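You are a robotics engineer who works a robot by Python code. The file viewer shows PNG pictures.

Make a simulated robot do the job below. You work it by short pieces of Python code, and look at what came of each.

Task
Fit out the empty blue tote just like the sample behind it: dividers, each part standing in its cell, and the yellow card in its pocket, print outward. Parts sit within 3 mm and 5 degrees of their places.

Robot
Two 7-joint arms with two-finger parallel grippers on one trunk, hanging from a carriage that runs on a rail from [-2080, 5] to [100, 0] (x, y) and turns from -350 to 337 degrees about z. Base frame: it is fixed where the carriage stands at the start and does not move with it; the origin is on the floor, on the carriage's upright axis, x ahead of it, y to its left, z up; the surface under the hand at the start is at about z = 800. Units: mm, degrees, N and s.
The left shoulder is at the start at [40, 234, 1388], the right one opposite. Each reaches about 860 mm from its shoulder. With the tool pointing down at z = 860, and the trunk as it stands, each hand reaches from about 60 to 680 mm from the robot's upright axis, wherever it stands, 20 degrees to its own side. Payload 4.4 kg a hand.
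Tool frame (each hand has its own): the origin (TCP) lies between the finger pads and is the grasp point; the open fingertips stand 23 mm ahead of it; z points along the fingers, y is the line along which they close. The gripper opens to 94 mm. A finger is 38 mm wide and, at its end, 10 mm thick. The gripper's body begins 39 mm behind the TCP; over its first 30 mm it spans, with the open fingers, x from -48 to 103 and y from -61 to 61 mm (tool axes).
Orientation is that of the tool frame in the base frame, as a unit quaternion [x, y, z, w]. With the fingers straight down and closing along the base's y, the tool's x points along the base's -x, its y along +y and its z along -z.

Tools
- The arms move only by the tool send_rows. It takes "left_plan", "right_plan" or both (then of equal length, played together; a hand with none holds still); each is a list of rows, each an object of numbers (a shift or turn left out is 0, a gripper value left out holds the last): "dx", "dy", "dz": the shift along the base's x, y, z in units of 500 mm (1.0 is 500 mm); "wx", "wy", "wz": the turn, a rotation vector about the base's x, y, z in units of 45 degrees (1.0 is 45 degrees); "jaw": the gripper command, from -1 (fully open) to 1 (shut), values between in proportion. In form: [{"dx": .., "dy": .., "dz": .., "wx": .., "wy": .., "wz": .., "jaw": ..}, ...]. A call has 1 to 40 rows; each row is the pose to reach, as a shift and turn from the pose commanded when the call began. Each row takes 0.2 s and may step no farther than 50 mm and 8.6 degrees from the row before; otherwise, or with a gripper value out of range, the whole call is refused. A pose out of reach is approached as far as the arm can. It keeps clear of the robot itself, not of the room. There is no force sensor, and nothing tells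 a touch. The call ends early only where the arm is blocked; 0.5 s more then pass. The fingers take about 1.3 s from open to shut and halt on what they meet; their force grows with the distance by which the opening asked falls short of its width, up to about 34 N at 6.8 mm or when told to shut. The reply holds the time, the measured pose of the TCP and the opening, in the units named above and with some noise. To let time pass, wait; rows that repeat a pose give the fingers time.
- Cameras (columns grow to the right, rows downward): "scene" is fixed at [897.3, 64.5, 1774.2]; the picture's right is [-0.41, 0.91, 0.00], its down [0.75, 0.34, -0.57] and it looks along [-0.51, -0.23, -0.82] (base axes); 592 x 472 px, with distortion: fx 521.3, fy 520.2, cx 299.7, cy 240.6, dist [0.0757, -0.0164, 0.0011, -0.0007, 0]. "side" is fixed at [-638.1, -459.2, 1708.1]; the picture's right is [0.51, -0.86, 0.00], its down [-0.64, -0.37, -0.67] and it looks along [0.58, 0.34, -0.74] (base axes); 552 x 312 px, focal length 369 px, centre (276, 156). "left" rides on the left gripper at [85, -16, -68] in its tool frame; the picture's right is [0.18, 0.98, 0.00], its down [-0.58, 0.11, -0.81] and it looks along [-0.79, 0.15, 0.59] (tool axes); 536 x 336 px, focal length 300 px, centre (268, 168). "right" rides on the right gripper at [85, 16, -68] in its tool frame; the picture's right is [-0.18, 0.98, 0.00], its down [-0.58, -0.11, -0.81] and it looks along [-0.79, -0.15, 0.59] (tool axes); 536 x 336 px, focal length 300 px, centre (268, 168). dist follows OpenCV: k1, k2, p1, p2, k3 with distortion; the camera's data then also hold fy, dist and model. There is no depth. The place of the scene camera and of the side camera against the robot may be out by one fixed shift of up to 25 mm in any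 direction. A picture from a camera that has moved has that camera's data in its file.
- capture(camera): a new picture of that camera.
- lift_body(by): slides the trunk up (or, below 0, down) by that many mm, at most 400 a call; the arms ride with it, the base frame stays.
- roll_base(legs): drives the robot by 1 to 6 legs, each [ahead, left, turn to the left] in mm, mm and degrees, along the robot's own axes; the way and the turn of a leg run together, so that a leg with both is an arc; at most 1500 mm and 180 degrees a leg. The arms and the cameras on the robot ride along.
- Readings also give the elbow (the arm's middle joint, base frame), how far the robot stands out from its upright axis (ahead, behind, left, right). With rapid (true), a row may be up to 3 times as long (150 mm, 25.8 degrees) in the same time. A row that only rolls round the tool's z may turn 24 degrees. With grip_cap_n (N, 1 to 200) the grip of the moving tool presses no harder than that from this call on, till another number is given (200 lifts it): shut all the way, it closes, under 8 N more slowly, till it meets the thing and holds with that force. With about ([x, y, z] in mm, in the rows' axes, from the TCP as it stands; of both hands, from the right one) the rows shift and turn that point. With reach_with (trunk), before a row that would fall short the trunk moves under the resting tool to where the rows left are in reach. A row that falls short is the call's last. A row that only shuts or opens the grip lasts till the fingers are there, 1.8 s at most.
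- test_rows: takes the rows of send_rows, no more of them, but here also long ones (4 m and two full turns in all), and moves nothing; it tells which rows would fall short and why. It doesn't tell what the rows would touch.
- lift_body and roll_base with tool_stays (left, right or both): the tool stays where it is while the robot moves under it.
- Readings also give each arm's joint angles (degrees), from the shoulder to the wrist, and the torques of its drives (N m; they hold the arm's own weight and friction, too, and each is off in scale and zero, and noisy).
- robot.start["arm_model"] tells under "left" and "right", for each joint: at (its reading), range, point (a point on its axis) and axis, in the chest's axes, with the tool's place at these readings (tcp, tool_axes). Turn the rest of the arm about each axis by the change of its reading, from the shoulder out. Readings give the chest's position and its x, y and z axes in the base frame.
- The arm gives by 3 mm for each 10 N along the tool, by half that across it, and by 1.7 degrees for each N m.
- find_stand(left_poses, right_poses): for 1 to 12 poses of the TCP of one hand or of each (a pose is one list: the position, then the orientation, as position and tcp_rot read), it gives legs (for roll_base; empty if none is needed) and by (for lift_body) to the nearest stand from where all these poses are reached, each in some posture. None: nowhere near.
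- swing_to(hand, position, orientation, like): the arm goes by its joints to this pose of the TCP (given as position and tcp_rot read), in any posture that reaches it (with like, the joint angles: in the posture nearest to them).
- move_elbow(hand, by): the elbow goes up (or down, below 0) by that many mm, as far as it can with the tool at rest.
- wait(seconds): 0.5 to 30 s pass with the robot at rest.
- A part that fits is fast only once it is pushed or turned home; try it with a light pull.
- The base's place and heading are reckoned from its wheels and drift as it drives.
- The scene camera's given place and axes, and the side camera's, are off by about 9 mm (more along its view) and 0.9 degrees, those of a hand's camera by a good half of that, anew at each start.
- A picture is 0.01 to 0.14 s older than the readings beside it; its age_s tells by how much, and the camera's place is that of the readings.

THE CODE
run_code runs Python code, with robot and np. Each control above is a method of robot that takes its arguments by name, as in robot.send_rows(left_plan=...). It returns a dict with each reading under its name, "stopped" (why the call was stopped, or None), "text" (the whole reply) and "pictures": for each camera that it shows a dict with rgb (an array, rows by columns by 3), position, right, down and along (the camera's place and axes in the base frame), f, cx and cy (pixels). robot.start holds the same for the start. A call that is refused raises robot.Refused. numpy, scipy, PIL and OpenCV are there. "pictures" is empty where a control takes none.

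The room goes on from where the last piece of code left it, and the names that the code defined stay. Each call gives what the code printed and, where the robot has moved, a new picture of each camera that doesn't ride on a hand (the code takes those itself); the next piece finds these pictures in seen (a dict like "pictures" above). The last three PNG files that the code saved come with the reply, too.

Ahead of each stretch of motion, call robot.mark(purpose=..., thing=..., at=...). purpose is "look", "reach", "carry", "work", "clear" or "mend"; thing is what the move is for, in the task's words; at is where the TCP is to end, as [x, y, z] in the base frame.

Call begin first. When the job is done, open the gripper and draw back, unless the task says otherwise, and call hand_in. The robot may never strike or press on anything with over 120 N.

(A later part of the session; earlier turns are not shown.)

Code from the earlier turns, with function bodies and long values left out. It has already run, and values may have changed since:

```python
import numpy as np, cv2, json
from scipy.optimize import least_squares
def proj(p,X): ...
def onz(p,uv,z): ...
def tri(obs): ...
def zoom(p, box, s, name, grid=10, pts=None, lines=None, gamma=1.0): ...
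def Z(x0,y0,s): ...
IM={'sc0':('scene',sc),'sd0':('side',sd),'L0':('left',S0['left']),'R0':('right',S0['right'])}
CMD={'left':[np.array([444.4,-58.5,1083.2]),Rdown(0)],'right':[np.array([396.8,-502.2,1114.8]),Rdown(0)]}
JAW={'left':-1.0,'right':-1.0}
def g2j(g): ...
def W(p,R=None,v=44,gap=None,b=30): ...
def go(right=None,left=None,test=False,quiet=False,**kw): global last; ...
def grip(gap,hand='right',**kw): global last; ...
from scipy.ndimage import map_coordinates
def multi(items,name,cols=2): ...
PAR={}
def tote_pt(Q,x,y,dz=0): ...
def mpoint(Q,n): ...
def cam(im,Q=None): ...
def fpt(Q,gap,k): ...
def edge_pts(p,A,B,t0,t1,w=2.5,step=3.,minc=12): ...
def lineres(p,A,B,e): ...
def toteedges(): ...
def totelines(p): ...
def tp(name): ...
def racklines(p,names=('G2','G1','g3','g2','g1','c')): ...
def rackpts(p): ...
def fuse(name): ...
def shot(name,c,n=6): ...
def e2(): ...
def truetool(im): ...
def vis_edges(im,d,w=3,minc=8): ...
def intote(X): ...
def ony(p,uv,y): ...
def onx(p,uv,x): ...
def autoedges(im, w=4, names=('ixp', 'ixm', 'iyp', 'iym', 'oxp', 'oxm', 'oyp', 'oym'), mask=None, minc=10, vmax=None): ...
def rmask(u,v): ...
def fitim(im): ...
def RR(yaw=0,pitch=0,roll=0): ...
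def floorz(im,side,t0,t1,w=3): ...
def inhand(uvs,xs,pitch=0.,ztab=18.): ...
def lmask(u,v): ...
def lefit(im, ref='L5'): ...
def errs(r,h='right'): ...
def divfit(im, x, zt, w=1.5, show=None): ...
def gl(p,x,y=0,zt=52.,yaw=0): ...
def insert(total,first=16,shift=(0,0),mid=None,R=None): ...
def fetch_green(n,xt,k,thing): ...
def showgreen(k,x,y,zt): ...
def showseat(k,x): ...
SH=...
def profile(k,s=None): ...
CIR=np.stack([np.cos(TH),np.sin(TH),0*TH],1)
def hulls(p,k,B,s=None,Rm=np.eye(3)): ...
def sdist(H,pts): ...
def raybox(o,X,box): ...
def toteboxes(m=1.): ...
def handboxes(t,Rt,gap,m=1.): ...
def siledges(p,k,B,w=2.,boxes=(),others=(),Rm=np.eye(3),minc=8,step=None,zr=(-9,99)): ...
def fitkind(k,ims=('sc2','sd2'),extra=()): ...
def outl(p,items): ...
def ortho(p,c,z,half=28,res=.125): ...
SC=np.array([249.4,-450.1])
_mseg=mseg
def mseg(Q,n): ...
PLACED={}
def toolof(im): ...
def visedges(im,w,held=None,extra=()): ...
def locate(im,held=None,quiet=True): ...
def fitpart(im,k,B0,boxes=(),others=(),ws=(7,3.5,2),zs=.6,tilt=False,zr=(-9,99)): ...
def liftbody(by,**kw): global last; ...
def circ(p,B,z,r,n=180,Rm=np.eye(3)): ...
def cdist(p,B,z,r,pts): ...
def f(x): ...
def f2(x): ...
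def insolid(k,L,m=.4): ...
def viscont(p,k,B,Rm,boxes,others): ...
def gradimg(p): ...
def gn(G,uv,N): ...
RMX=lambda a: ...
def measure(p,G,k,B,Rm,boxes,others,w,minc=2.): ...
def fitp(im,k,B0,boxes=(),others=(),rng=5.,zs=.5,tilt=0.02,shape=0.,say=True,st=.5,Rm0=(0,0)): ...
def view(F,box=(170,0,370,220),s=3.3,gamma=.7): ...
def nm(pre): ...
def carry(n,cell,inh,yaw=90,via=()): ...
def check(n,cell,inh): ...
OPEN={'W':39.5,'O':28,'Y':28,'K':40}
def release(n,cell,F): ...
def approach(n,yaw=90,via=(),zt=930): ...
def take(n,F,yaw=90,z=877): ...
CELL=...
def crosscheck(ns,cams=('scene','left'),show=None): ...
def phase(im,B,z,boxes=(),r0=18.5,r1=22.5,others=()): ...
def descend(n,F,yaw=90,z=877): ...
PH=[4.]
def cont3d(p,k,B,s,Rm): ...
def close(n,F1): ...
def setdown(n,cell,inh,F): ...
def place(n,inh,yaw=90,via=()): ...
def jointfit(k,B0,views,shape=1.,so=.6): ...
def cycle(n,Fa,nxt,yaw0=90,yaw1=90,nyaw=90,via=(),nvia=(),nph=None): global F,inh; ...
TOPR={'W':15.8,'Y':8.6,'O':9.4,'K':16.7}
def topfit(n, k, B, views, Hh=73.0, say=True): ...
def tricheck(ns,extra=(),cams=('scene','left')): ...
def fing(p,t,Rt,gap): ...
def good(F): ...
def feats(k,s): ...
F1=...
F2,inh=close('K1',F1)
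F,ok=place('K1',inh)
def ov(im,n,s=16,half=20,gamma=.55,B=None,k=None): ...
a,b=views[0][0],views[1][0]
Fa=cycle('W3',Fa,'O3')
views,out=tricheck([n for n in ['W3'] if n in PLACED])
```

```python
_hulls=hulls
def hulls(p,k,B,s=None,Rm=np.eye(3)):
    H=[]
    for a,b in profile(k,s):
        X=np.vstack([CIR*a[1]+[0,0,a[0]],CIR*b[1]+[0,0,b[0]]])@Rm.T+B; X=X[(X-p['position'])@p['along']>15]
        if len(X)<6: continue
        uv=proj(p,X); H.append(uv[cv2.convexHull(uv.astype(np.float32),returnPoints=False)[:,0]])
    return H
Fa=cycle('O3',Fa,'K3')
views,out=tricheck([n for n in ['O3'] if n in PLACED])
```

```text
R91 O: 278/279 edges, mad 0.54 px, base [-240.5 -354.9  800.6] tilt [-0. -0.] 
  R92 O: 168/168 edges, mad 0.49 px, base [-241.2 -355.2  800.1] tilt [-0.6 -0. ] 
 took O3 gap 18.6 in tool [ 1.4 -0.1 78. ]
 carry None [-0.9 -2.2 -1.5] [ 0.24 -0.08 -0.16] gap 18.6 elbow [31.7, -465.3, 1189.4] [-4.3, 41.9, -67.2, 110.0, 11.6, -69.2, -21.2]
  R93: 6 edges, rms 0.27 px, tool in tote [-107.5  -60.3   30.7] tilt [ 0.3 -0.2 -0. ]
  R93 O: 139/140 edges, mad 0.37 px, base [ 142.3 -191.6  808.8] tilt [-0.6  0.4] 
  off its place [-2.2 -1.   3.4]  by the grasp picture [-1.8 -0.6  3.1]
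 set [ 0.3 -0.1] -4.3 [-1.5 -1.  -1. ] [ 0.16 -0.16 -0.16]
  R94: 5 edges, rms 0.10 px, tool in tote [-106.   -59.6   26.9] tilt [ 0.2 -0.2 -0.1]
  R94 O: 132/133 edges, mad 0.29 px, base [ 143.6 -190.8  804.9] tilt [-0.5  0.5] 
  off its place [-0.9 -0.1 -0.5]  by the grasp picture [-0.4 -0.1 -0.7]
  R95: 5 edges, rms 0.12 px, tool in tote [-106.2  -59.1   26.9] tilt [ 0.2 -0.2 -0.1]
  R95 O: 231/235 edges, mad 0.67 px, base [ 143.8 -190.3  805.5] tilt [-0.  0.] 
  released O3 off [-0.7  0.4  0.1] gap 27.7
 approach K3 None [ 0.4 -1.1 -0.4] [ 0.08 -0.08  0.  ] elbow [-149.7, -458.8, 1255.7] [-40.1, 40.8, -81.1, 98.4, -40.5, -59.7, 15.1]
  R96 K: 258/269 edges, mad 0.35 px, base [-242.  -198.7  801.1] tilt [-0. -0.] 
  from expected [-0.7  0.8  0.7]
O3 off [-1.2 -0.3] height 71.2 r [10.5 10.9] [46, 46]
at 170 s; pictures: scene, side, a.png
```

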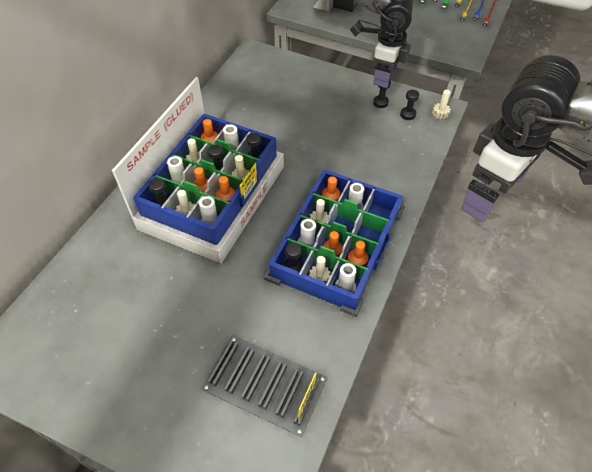

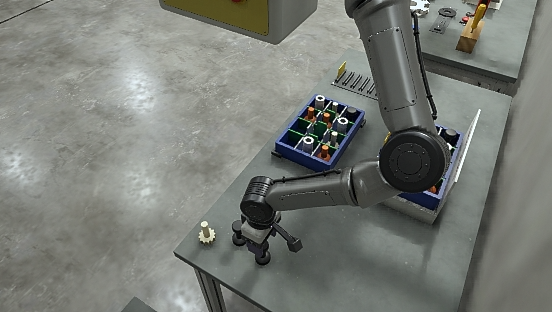

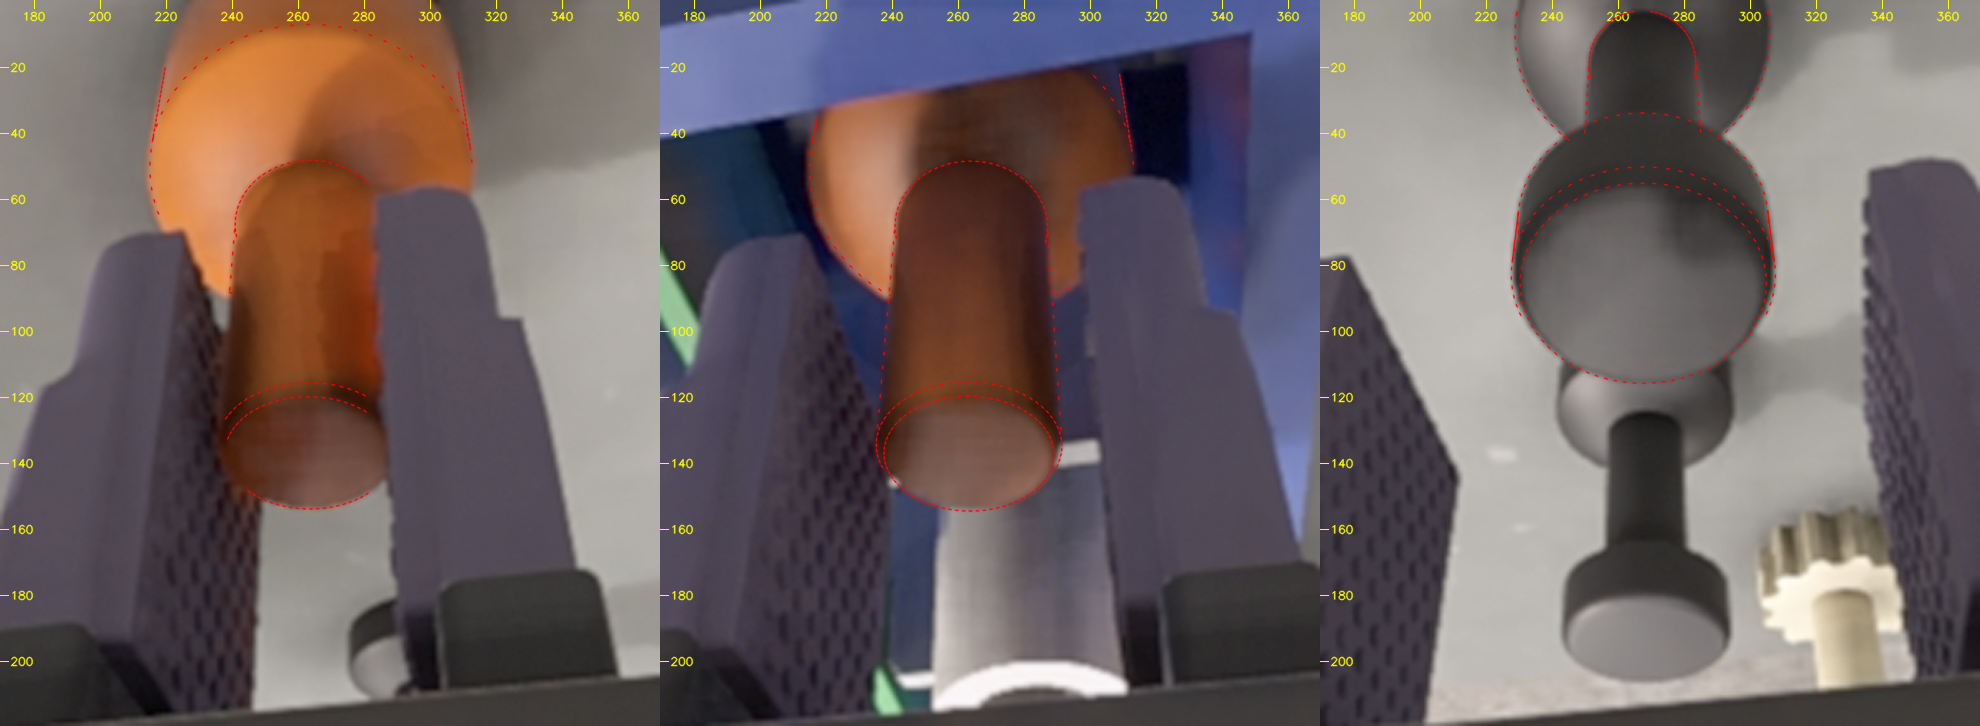

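```python
CELL['K3'],CELL['K2']=(-35.15,0),(-105.3,60.6)
Fa=cycle('K3',Fa,'K2')
```

```text
R99 K: 307/322 edges, mad 0.33 px, base [-241.6 -198.9  801. ] tilt [-0. -0.] 
  R100 K: 237/253 edges, mad 0.34 px, base [-241.5 -198.9  800.9] tilt [-0. -0.] 
 took K3 gap 32.3 in tool [ 1.3  0.  76.7]
 carry None [-0.  -1.   0.7] [ 0.08 -0.08  0.  ] gap 32.3 elbow [59.4, -399.6, 1150.1] [0.8, 30.1, -61.7, 103.3, 14.8, -76.9, -28.4]
  R101: 8 edges, rms 0.28 px, tool in tote [-34.6   2.3  30.8] tilt [ 0.1 -0.  -0.2]
  R101 K: 189/200 edges, mad 0.62 px, base [ 214.8 -129.5  809.8] tilt [-0.3  0.3] 
  off its place [0.  0.7 4.4]  by the grasp picture [0.6 1.2 4.4]
 set [ 0.  -0.2] -4.7 [ 0.4 -0.1  1.3] [ 0.08 -0.08  0.  ]
  R102: 11 edges, rms 0.41 px, tool in tote [-34.6   1.9  27.3] tilt [-0.   0.  -0.2]
  R102 K: 180/188 edges, mad 0.52 px, base [ 214.6 -129.9  806.2] tilt [-0.3  0.4] 
  off its place [-0.2  0.3  0.8]  by the grasp picture [0.5 0.7 0.9]
  R103: 8 edges, rms 0.30 px, tool in tote [-34.3   1.   26.2] tilt [-0.1  0.  -0.1]
  R103 K: 222/237 edges, mad 0.65 px, base [ 215.3 -129.3  806. ] tilt [-0. -0.] 
  released K3 off [0.6 0.9 0.6] gap 39.1
 approach K2 None [-0.6 -1.3 -1.1] [-0.08 -0.08  0.  ] elbow [-163.5, -401.9, 1217.5] [-37.8, 30.7, -82.5, 97.1, -37.2, -67.0, 8.9]
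  R104 K: 265/274 edges, mad 0.31 px, base [-226.9 -115.1  800.2] tilt [-0. -0.] 
  from expected [-0.4  0.6 -0.2]
at 182 s; pictures: scene, side, a.png
```

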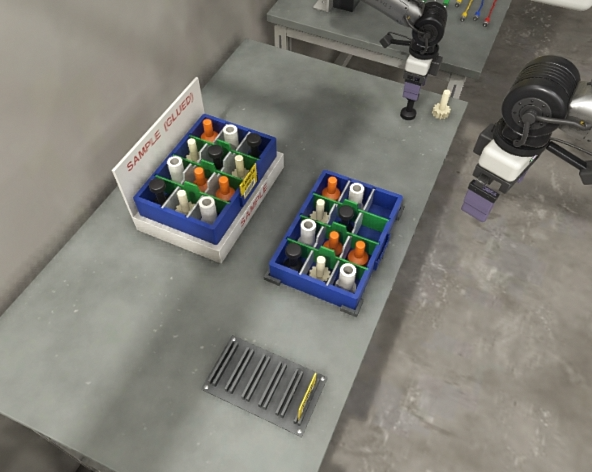

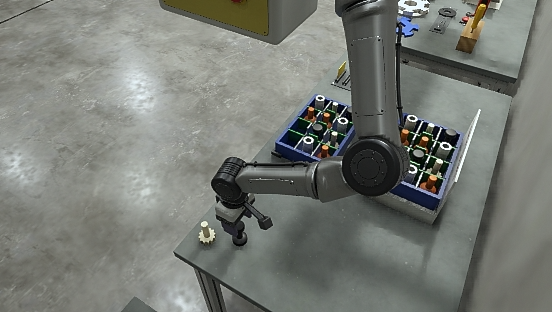

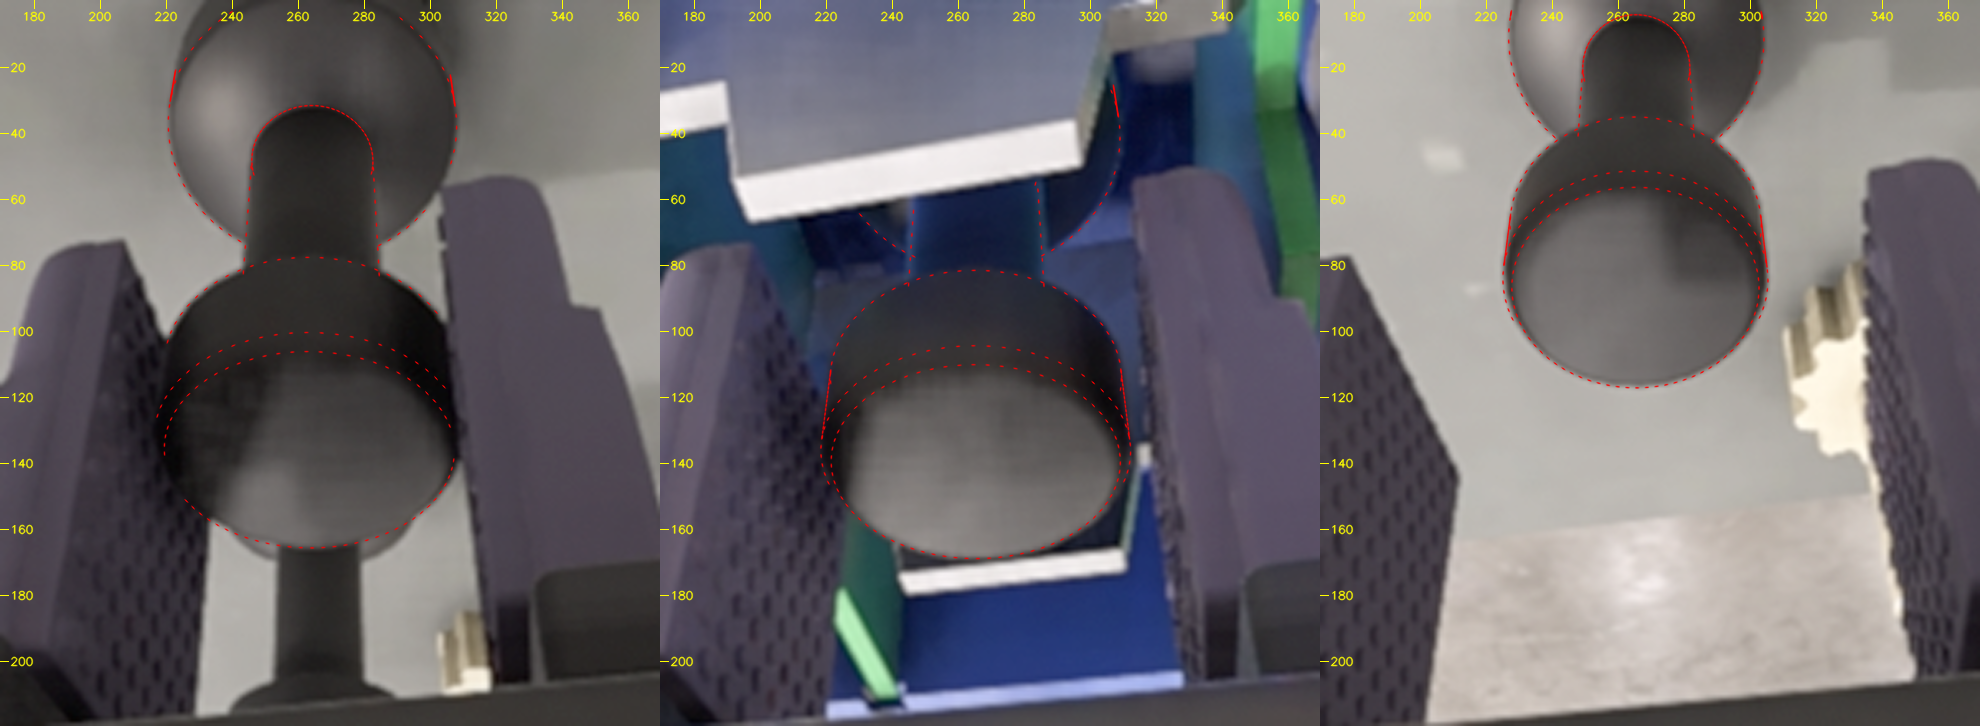

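```python
Fa=cycle('K2',Fa,'Y3',nyaw=100,nph=15.)
if Fa:
    t,Rt=toolof(Fa['im']); print(phase(Fa['im'],Fa['B'],SH['Y'][1],handboxes(t,Rt,44),20.5,22.5))
```

```text
R105 K: 316/325 edges, mad 0.31 px, base [-227.6 -114.8  800.9] tilt [-0. -0.] 
  R106 K: 245/257 edges, mad 0.38 px, base [-225.8 -114.3  800.5] tilt [-0.2 -0.1] 
 took K2 gap 32.4 in tool [ 0.6 -0.1 76.4]
 carry None [ 1.7 -3.  -1.2] [-0.08 -0.08  0.  ] gap 32.4 elbow [4.2, -353.7, 1134.7] [-7.6, 22.7, -62.7, 103.9, 3.2, -80.2, -25.6]
  R107: 9 edges, rms 0.31 px, tool in tote [-105.2   60.8   28.5] tilt [-0.  -0.4 -0.4]
  R107 K: 211/226 edges, mad 0.66 px, base [145.2 -70.  808. ] tilt [0.2 0.2] 
  off its place [ 0.4 -0.5  2.6]  by the grasp picture [ 0.8 -0.4  2.4]
 set [-0.5  0.1] -4.1 [ 0.4 -1.5  0.9] [-0.16  0.    0.  ]
  R108: 9 edges, rms 0.32 px, tool in tote [-105.8   61.9   25.8] tilt [-0.1 -0.4 -0.5]
  R108 K: 211/224 edges, mad 0.66 px, base [144.5 -69.2 805.3] tilt [0.  0.3] 
  off its place [-0.3  0.3 -0.1]  by the grasp picture [ 0.2  0.5 -0.4]
  R109: 7 edges, rms 0.25 px, tool in tote [-104.9   60.6   26.6] tilt [-0.3 -0.  -0.1]
  R109 K: 277/291 edges, mad 0.61 px, base [145.1 -70.2 806.1] tilt [-0.  0.] 
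  released K2 off [ 0.3 -0.7  0.7] gap 39.1
 approach Y3 None [0.3 0.  1.6] [-0.25  0.06 -0.02] elbow [-181.2, -324.6, 1195.9] [-37.5, 18.5, -88.3, 85.8, -39.4, -71.3, 2.9]
  R110 Y: 233/233 edges, mad 0.32 px, base [-270.1  -35.6  800.5] tilt [0. 0.] 
  from expected [-1.6  1.3  0.1]
(np.float64(-14.2), np.float64(28.8), 156)
at 193 s; pictures: scene, side, a.png
```

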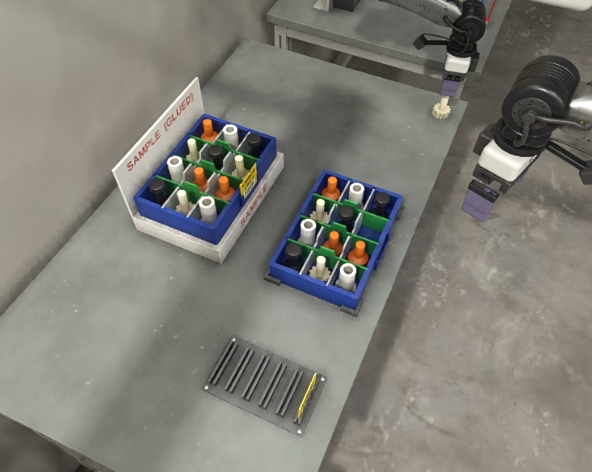

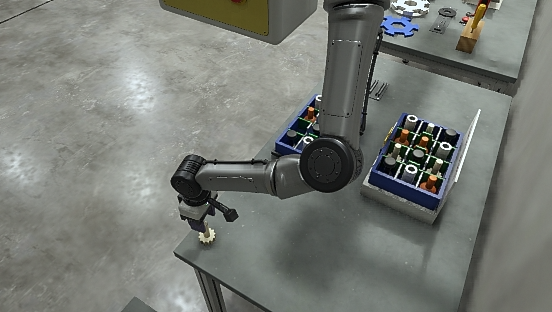

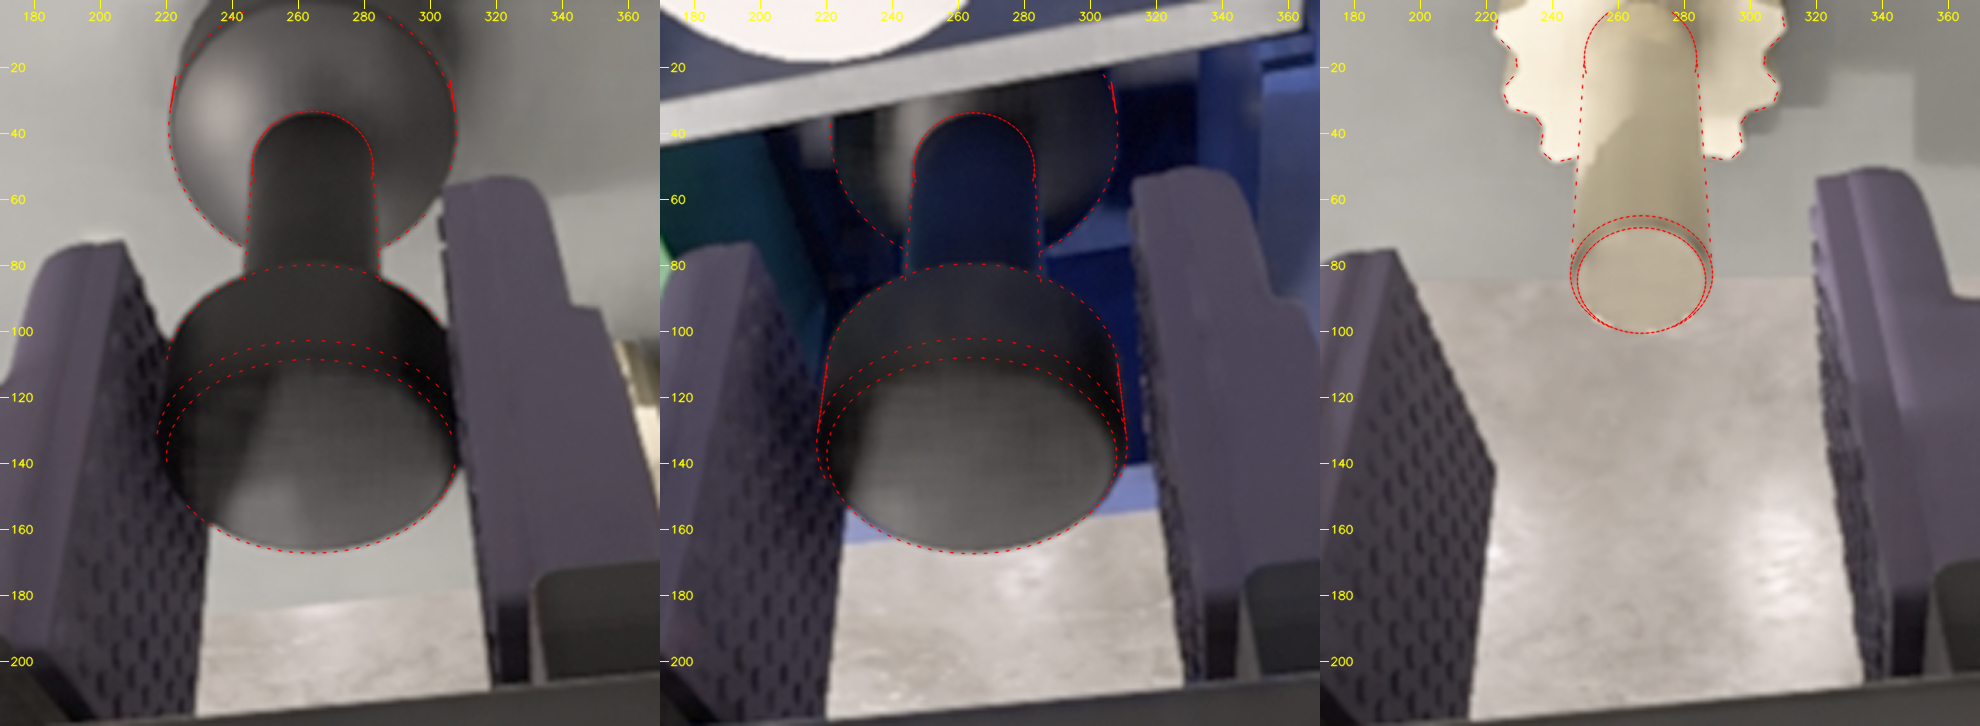

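```python
views,out=tricheck([n for n in PLACED if n[0]!='K'])
a,b=views[0][0],views[1][0]
multi([ov(im,n,9,half=18) for n in('W1','O1','K3','K2') for im in(a,b)],'b.png',4)
PH[0]=15.8
cycle('Y3',Fa,None,100.5,89.7)
print(list(PLACED))
```

```text
W2 off [0.  0.2] height 73.7 r [16.4 16.6] [106, 103]
W1 off [0.3 2.1] height 73.4 r [16.5 16.8] [106, 106]
Y1 off [-0.1  1.4] height 75.0 r [8.8 9.1] [46, 37]
O1 off [1.1 2.1] height 73.3 r [ 9.8 10. ] [46, 46]
Y2 off [1. 1.] height 72.6 r [9.1 9.9] [46, 46]
O2 off [0.5 0.5] height 72.7 r [ 9.8 10. ] [46, 46]
W3 off [ 0.1 -0.6] height 74.0 r [16.2 16.7] [68, 104]
O3 off [-1.1 -0.3] height 71.3 r [10.5 10.9] [46, 46]
  R113 Y: 261/261 edges, mad 0.31 px, base [-269.8  -35.7  800.3] tilt [-0.  0.] 
  R114 Y: 158/160 edges, mad 0.28 px, base [-269.6  -35.5  799.8] tilt [-0.3  0.3] 
 took Y3 gap 17.0 in tool [ 0.5 -0.  76.5]
 carry None [-0.8 -0.6 -0.4] [-0.   -0.49  0.06] gap 16.6 elbow [40.0, -335.4, 1124.3] [-2.5, 19.7, -57.4, 99.5, 7.9, -81.4, -31.9]
  R115: 4 edges, rms 0.06 px, tool in tote [-36.6  61.3  29.3] tilt [-0.1 -0.4 -0.2]
  R115 Y: 86/86 edges, mad 0.28 px, base [214.  -69.3 808.4] tilt [-0.1 -0.2] 
  off its place [-0.9  0.3  3. ]  by the grasp picture [-0.9  0.1  3.1]
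 set [-0.3  0. ] -4.2 [-1.2 -1.5  0.1] [-0.   -0.49  0.06]
  R116: 4 edges, rms 0.06 px, tool in tote [-36.9  62.   25.6] tilt [-0.  -0.4 -0.2]
  R116 Y: 76/76 edges, mad 0.25 px, base [213.9 -68.9 804.6] tilt [-0.3 -0.2] 
  off its place [-1.1  0.7 -0.8]  by the grasp picture [-1.1  0.9 -0.6]
  R117: 4 edges, rms 0.03 px, tool in tote [-36.5  61.4  25.9] tilt [-0.3  0.1 -0.2]
  R117 Y: 168/168 edges, mad 0.42 px, base [213.3 -69.7 805.3] tilt [ 0. -0.] 
  released Y3 off [-1.6 -0.1 -0.1] gap 28.1
['W2', 'W1', 'Y1', 'O1', 'Y2', 'O2', 'K1', 'W3', 'O3', 'K3', 'K2', 'Y3']
at 201 s; pictures: scene, side, b.png, a.png
```

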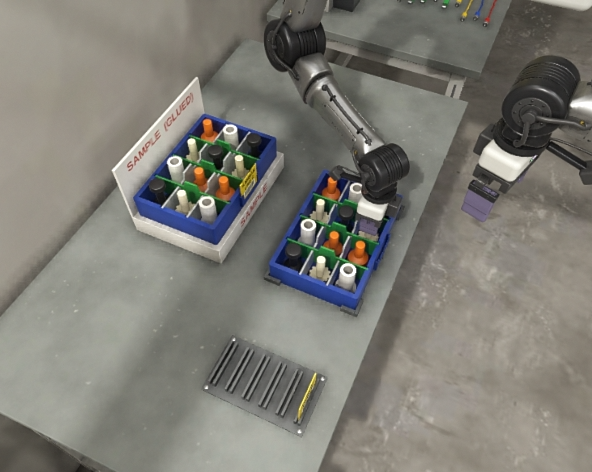

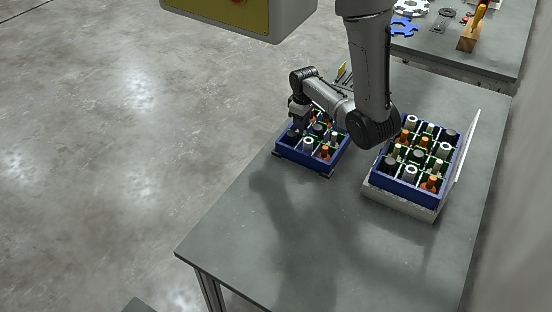

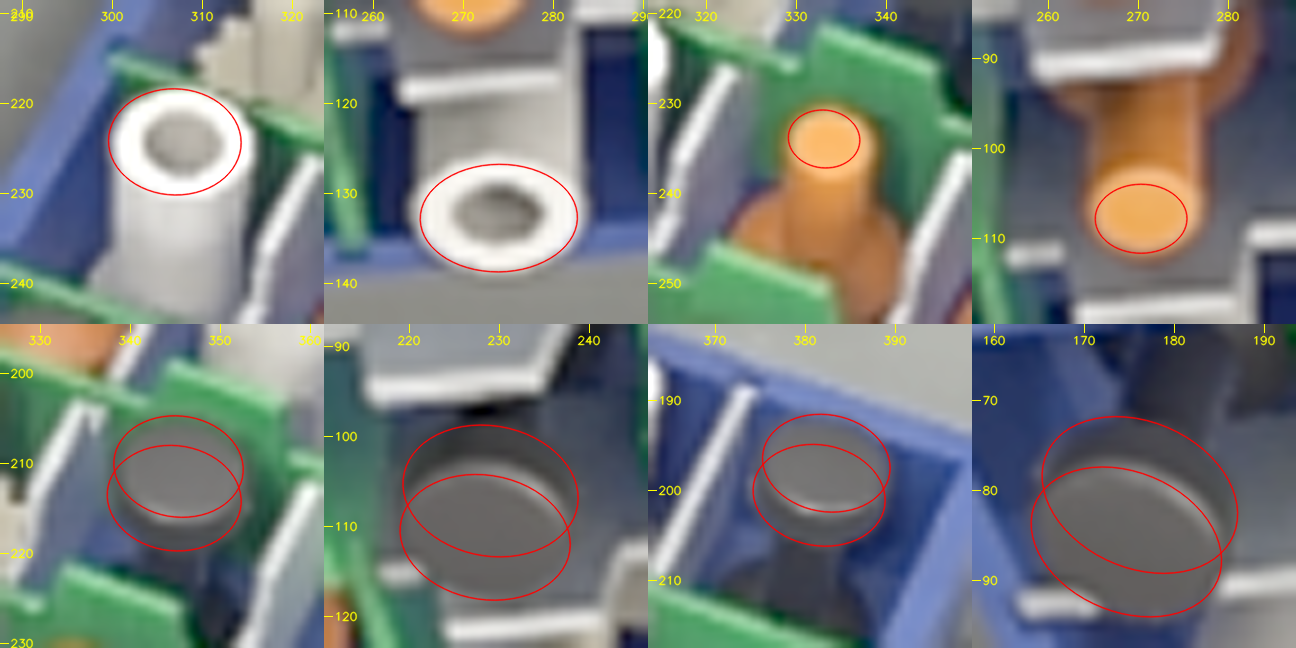

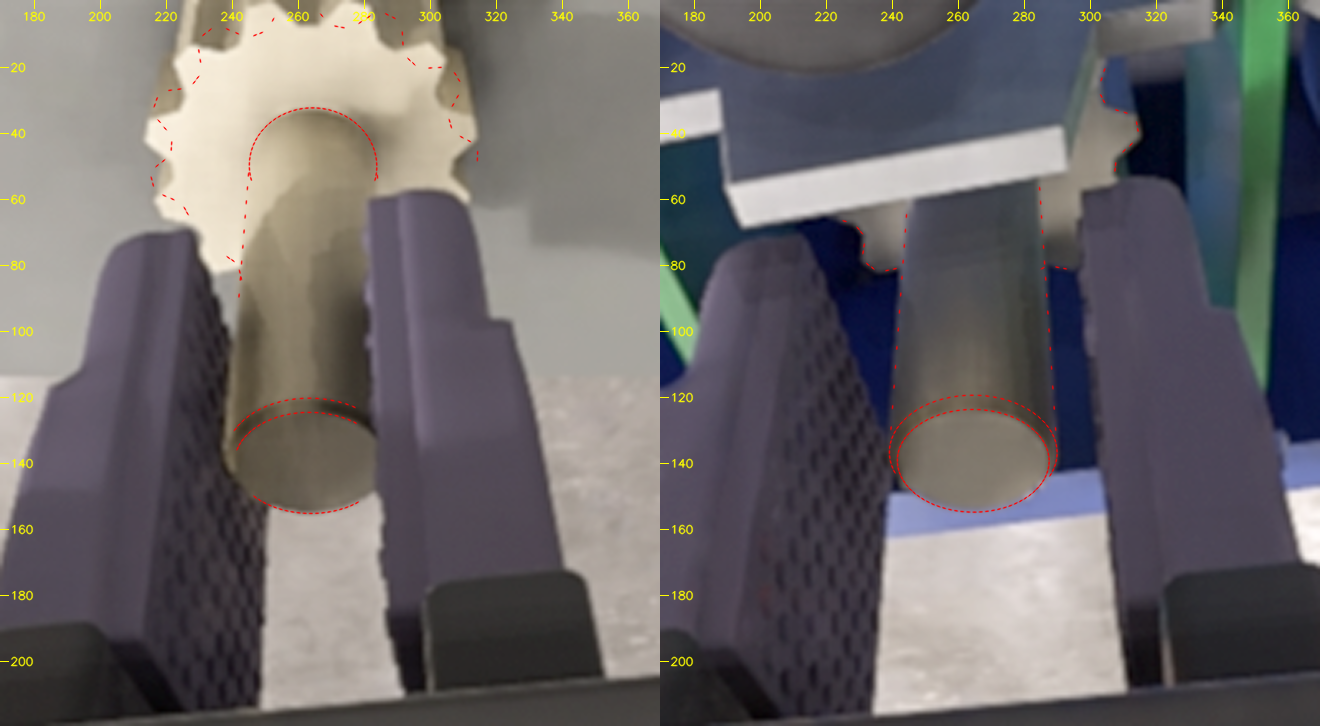

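```python
# sample tote's centre from its rim
E=[]
for im,d in (('sc0',{'oxm':(.08,.92),'ixm':(.05,.25),'oxp':(.08,.92),'ixp':(.05,.6),'iyp':(.72,.95),'oyp':(.7,.92),'iym':(.05,.4)}),('L21',{'oyp':(.06,.3),'oxp':(.1,.9),'ixp':(.1,.9),'oxm':(.1,.9)}),('sd0',{'oxm':(.08,.92),'oym':(.1,.9),'ixm':(.05,.95)})):
    for n,(a,b) in d.items():
        Q=dict(PAR);Q['tote']=np.r_[SC,-.1,905.7];A,B=_mseg(Q,n); e=edge_pts(cam(im),A,B,a,b,1.3,step=1.5,minc=6)
        if len(e)>5: E.append((im,n,e))
def f(x):
    Q=dict(PAR);Q['tote']=x; return np.concatenate([lineres(cam(im),*_mseg(Q,n),e)/.3 for im,n,e in E]+[[(x[3]-905.7)/.5]])
s=least_squares(f,np.r_[SC,-.1,905.7],loss='soft_l1'); print('sample rim',s.x.round(2),'parts grid centre',SC+[.3,.05])
# differential check in the scene camera: y of divider tops next to the two parts
a=views[0][0]; p=cam(a)
def stripe_y(p,x0,x1,y,z):
    ys=np.arange(-7,7.01,.2); xs=np.linspace(x0,x1,25); X=np.array([[tote_pt(PAR,x,y+d,z) for x in xs] for d in ys]); uv=proj(p,X.reshape(-1,3))
    g=map_coordinates(p['rgb'][...,0].astype(float),[uv[:,1],uv[:,0]],order=3).reshape(len(ys),-1).mean(1); w=np.clip(g-(g.max()*.85),0,None); return round(float(ys@w/w.sum()),2)
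for y in(-30.3,30.3): print('grey',y,[stripe_y(p,*xx,y,z) for xx,z in(((23,47),15.6),((82,130),-2.4),((-47,-23),15.6))])
def blob_y(p,n,r=14,z=72.8):
    g=np.arange(-r,r+.01,.25); X,Y=np.meshgrid(g,g); c=tote_pt(PAR,*CELL[n],z-50.3); uv=proj(p,np.stack([c[0]+X.ravel(),c[1]+Y.ravel(),0*X.ravel()+c[2]],1))
    v=map_coordinates(p['rgb'][...,1].astype(float),[uv[:,1],uv[:,0]],order=3)
    m=(v>v.max()*.88) if n[0]=='O' else (v<v.max()*.85)&(np.hypot(X.ravel(),Y.ravel()-1)<13.5)
    return round(X.ravel()[m].mean(),2),round(Y.ravel()[m].mean(),2)
for n in('O1','O2','O3','W1','W2','W3'): print(n,blob_y(p,n),blob_y(cam(views[1][0]),n))
```

```text
sample rim [ 249.17 -450.51   -0.14  905.31] parts grid centre [ 249.7  -450.05]
grey -30.3 [0.32, 0.66, 0.09]
grey 30.3 [0.49, 0.56, 0.16]
O1 (np.float64(1.07), np.float64(2.07)) (np.float64(3.26), np.float64(4.93))
O2 (np.float64(1.7), np.float64(0.44)) (np.float64(3.0), np.float64(1.67))
O3 (np.float64(0.11), np.float64(0.36)) (np.float64(0.61), np.float64(1.88))
W1 (np.float64(-0.2), np.float64(1.92)) (np.float64(0.15), np.float64(1.46))
W2 (np.float64(-0.61), np.float64(-0.05)) (np.float64(0.07), np.float64(-0.31))
W3 (np.float64(-0.57), np.float64(-1.09)) (np.float64(-0.47), np.float64(-1.48))
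at 201 s; pictures: none, as the robot has not moved
```

```python
p=cam('L2'); z_=Z(190,55,14); yw=tote_pt(PAR,0,99.07)[1]
back=intote(ony(p,[z_(1040,437),z_(1092,436),z_(170,520),z_(216,518)],yw)); print('block back corners',back.round(1)); zt=back[:,2].mean()+PAR['tote'][3]
pts=[z_(*q) for q in [(966,372),(1090,362),(966,407),(1037,402),(150,447),(266,438),(266,474),(212,480)]]
print('top corners',intote(onz(p,pts,zt)).round(1))
yf=intote(onz(p,pts,zt))[[0,1,4,5],1].mean()
print('front face',intote(ony(p,[z_(*q) for q in [(1090,160),(190,245),(966,228),(280,292),(966,258),(290,325)]],tote_pt(PAR,0,yf)[1])).round(1))
# sample card
p=cam('L1'); z_=Z(120,140,8); print('sample card',(ony(p,[z_(237,612),z_(616,655),z_(316,372),z_(637,405)],-450.4+101.3)-[249.3,-450.4,905.4]).round(1))
X,e=tri([(cam('L1'),z_(237,612)),(cam('sc0'),Z(100,60,6)(934,621))]); print((X-[249.3,-450.4,905.4]).round(1),e)
X,e=tri([(cam('L1'),z_(616,655)),(cam('sc0'),Z(100,60,6)(838,748))]); print((X-[249.3,-450.4,905.4]).round(1),e)
print(PAR['d_c'],PAR['cdim'])
shot('scx','scene',10)
g=dict(gamma=.6)
multi([(IM['R11'][1],(395,65,435,105),14,g),(IM['sc2'][1],(362,228,402,272),14,g),(IM['L0'][1],(235,35,280,130),7,g),(IM['scx'][1],(285,365,335,435),9,g)],'a.png',2)
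```

```text
block back corners [[ 37.8  99.2 -10. ]
 [ 42.4  99.2  -9.5]
 [-41.9  99.   -9.7]
 [-37.5  99.   -9.4]]
top corners [[ 32.3 107.1  -9.6]
 [ 43.2 107.   -9.6]
 [ 31.7 103.4  -9.6]
 [ 38.  103.2  -9.6]
 [-41.2 107.2  -9.6]
 [-30.7 107.   -9.6]
 [-31.8 103.1  -9.6]
 [-36.8 103.   -9.6]]
front face [[ 43.  107.2 -38.5]
 [-41.6 107.  -39.1]
 [ 31.8 107.1 -30.1]
 [-32.  107.  -30.6]
 [ 31.9 107.1 -25.7]
 [-30.4 107.  -25.6]]
sample card [[-35.9 101.3  22.1]
 [ 36.3 101.3  23.7]
 [-33.2 101.3 -33.3]
 [ 32.2 101.3 -33.7]]
[-35.8 101.9  22.3] [array([ 0., -0.]), array([ 0., -0.])]
[ 35.7 100.4  24. ] [array([-0.5,  0.4]), array([-0. ,  0.4])]
[610.17553318 -46.05420859   0.03505578] [ 36.38986162 864.19343874]
at 201 s; pictures: a.png
```

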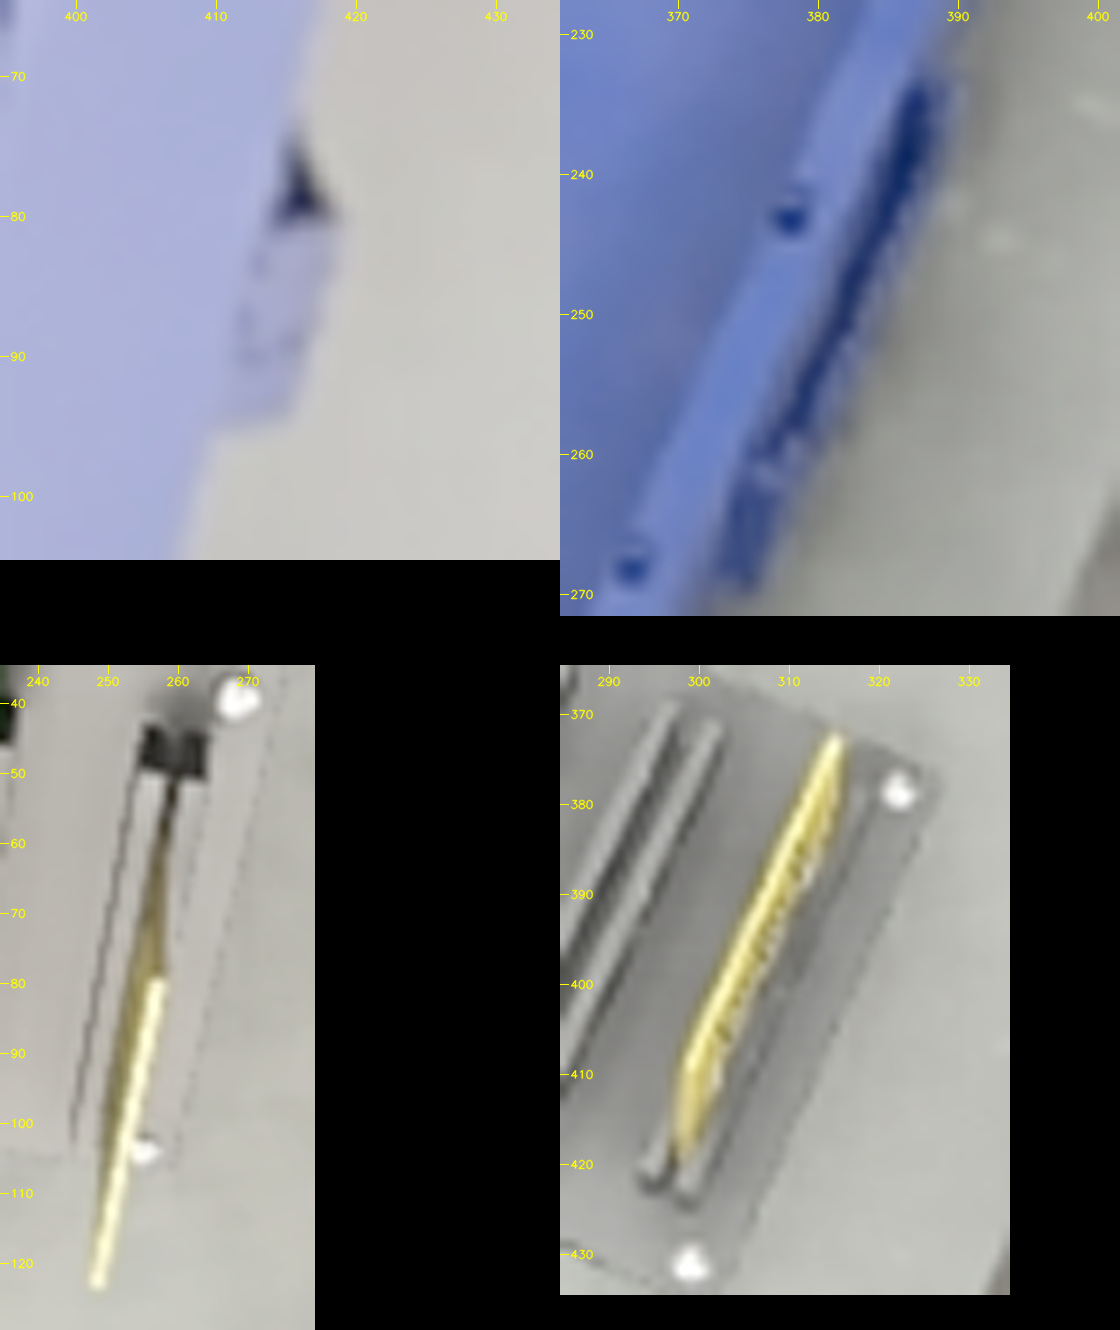

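```python
c0=CMD['right'][0].copy()
path=[W((c0[0],c0[1],935),None,v=25,b=22),W((610.2,-45.7,1025),0,gap=36)]
go(right=path,test=True)
robot.mark(purpose='reach',thing='yellow card',at=[610,-46,870])
r=go(right=path); liftbody(-120)
shot('Rc1','right'); shot('scx','scene')
zoom(IM['Rc1'][1],(180,0,380,220),5,'a.png',gamma=.8,pts=proj(cam('Rc1'),[mpoint(PAR,'c_n'),mpoint(PAR,'c_f')]))
views,out=tricheck([n for n in PLACED if n[0]!='K'])
```

```text
15 rows: every row is in reach
t=204.5 stopped=None chest=[0.9, -0.0, 1488.8]
 right pos [610.2, -46.4, 1024.5] err [ 0.  -0.7 -0.5] rot [-0.11 -0.23  0.11] gap 34.7 q [41.5, -10.3, -19.3, 44.9, 5.1, -87.1, 20.7] tq [19.19, -4.16, -0.43, 7.71, -0.11, 0.08, -0.12]
t=206.6 stopped=None chest=[-0.5, -0.5, 1368.2]
 right pos [610.1, -44.9, 903.9] err [-0.1  0.8 -1.1] rot [-0.11 -0.23  0.23] gap 34.7 q [41.4, -10.5, -18.7, 44.8, 4.5, -87.0, 20.4] tq [19.61, -5.2, -0.46, 7.38, -0.04, 0.22, -0.16]
 left pos [312.5, 121.5, 1065.0] err [2.5 1.5 0. ] rot [ 0.04 -0.25  0.18] gap 93.9 q [65.7, 39.2, -93.4, 135.5, 63.3, -90.5, -11.0] tq [18.41, 1.15, 6.27, 2.09, -0.11, 0.0, 0.03]
W2 off [0.  0.3] height 73.9 r [16.3 16.2] [106, 105]
W1 off [0.1 1.9] height 73.6 r [13.9 16.8] [48, 106]
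Y1 off [ 0.3 -5.8] height 69.3 r [8.6 9.2] [13, 43]
O1 off [1.4 3.4] height 73.1 r [9.  9.7] [32, 45]
Y2 off [1.1 1.9] height 73.7 r [-0.5  9.6] [21, 46]
O2 off [0.6 0.6] height 72.7 r [10.   9.9] [46, 46]
W3 off [-0.1 -0.8] height 73.7 r [16.2 16.6] [103, 106]
O3 off [-0.3  1.1] height 72.4 r [ 5.6 10.7] [29, 43]
Y3 off [-0.4 -0.8] height 73.4 r [9.1 9.1] [46, 46]
at 207 s; pictures: scene, side, a.png
```

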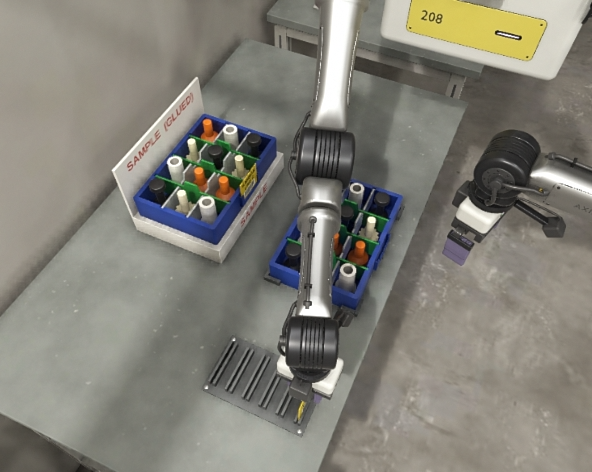

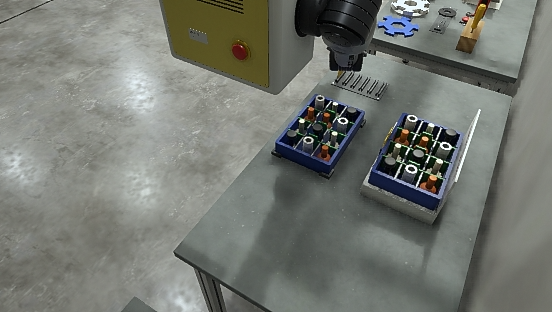

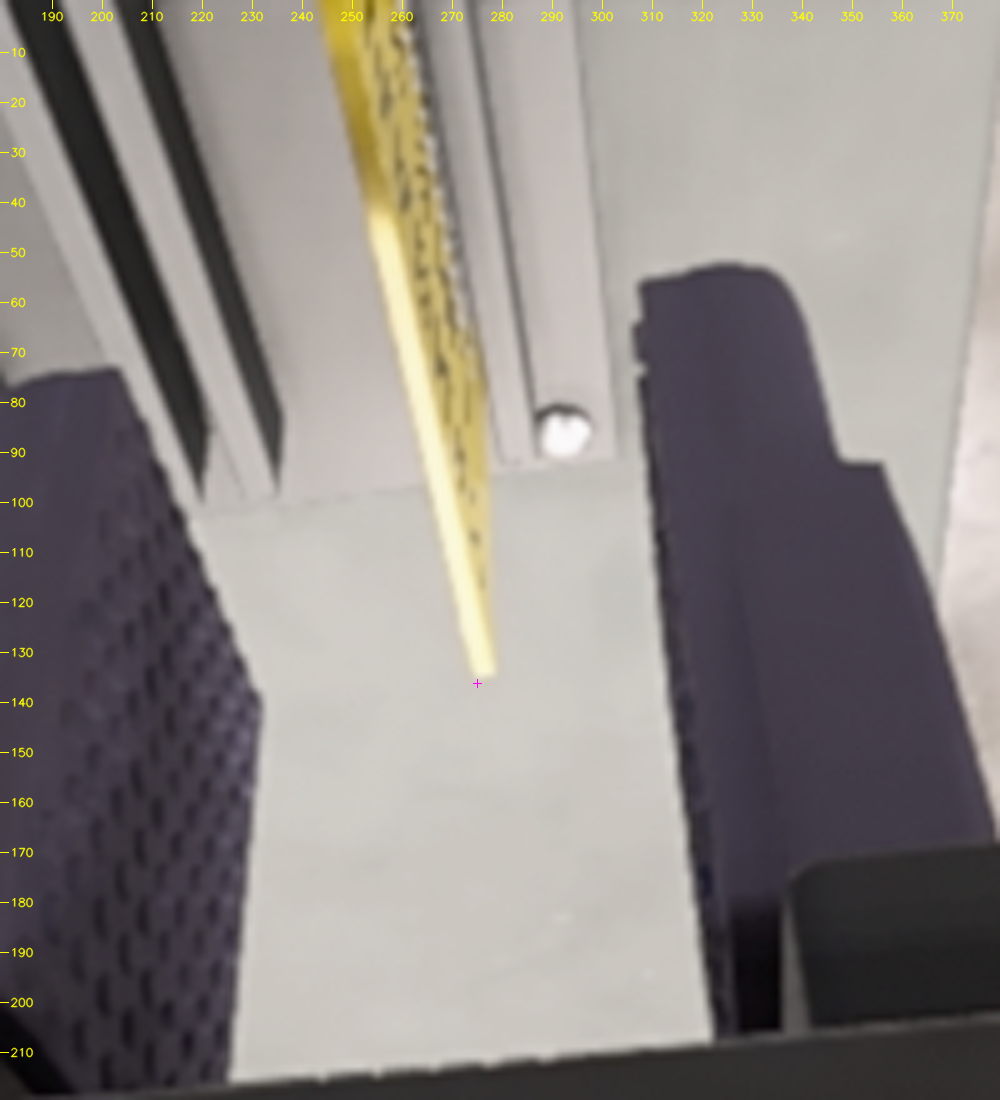

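```python
JAW['right']=g2j(18)
r=go(right=[W((610.2,-45.8,870),0,v=12)])
shot('Rc2','right'); r=grip(0); shot('Rc3','right')
multi([(IM['Rc2'][1],(205,0,335,220),5,dict(gamma=.8,pts=proj(cam('Rc2'),[mpoint(PAR,'c_n'),mpoint(PAR,'c_f')]))),(IM['Rc3'][1],(205,0,335,220),5,dict(gamma=.8))],'a.png')
```

```text
t=207.8 stopped=None chest=[-0.8, -0.5, 1368.2]
 right pos [609.7, -45.5, 869.4] err [-0.5  0.3 -0.6] rot [-0.11 -0.23  0.23] gap 18.2 q [43.6, -11.4, -18.4, 34.3, 4.5, -78.8, 20.0] tq [19.11, -4.14, -0.38, 7.57, -0.04, 0.07, -0.13]
t=208.5 stopped=None chest=[-0.7, -0.5, 1368.2]
 right pos [609.6, -45.9, 869.4] err [-0.6 -0.1 -0.6] rot [-0.11 -0.23  0.23] gap 1.2 q [43.5, -11.4, -18.4, 34.4, 4.5, -78.8, 20.0] tq [19.56, -4.6, -0.4, 7.49, 0.01, 0.15, -0.13]
at 209 s; pictures: scene, side, a.png
```

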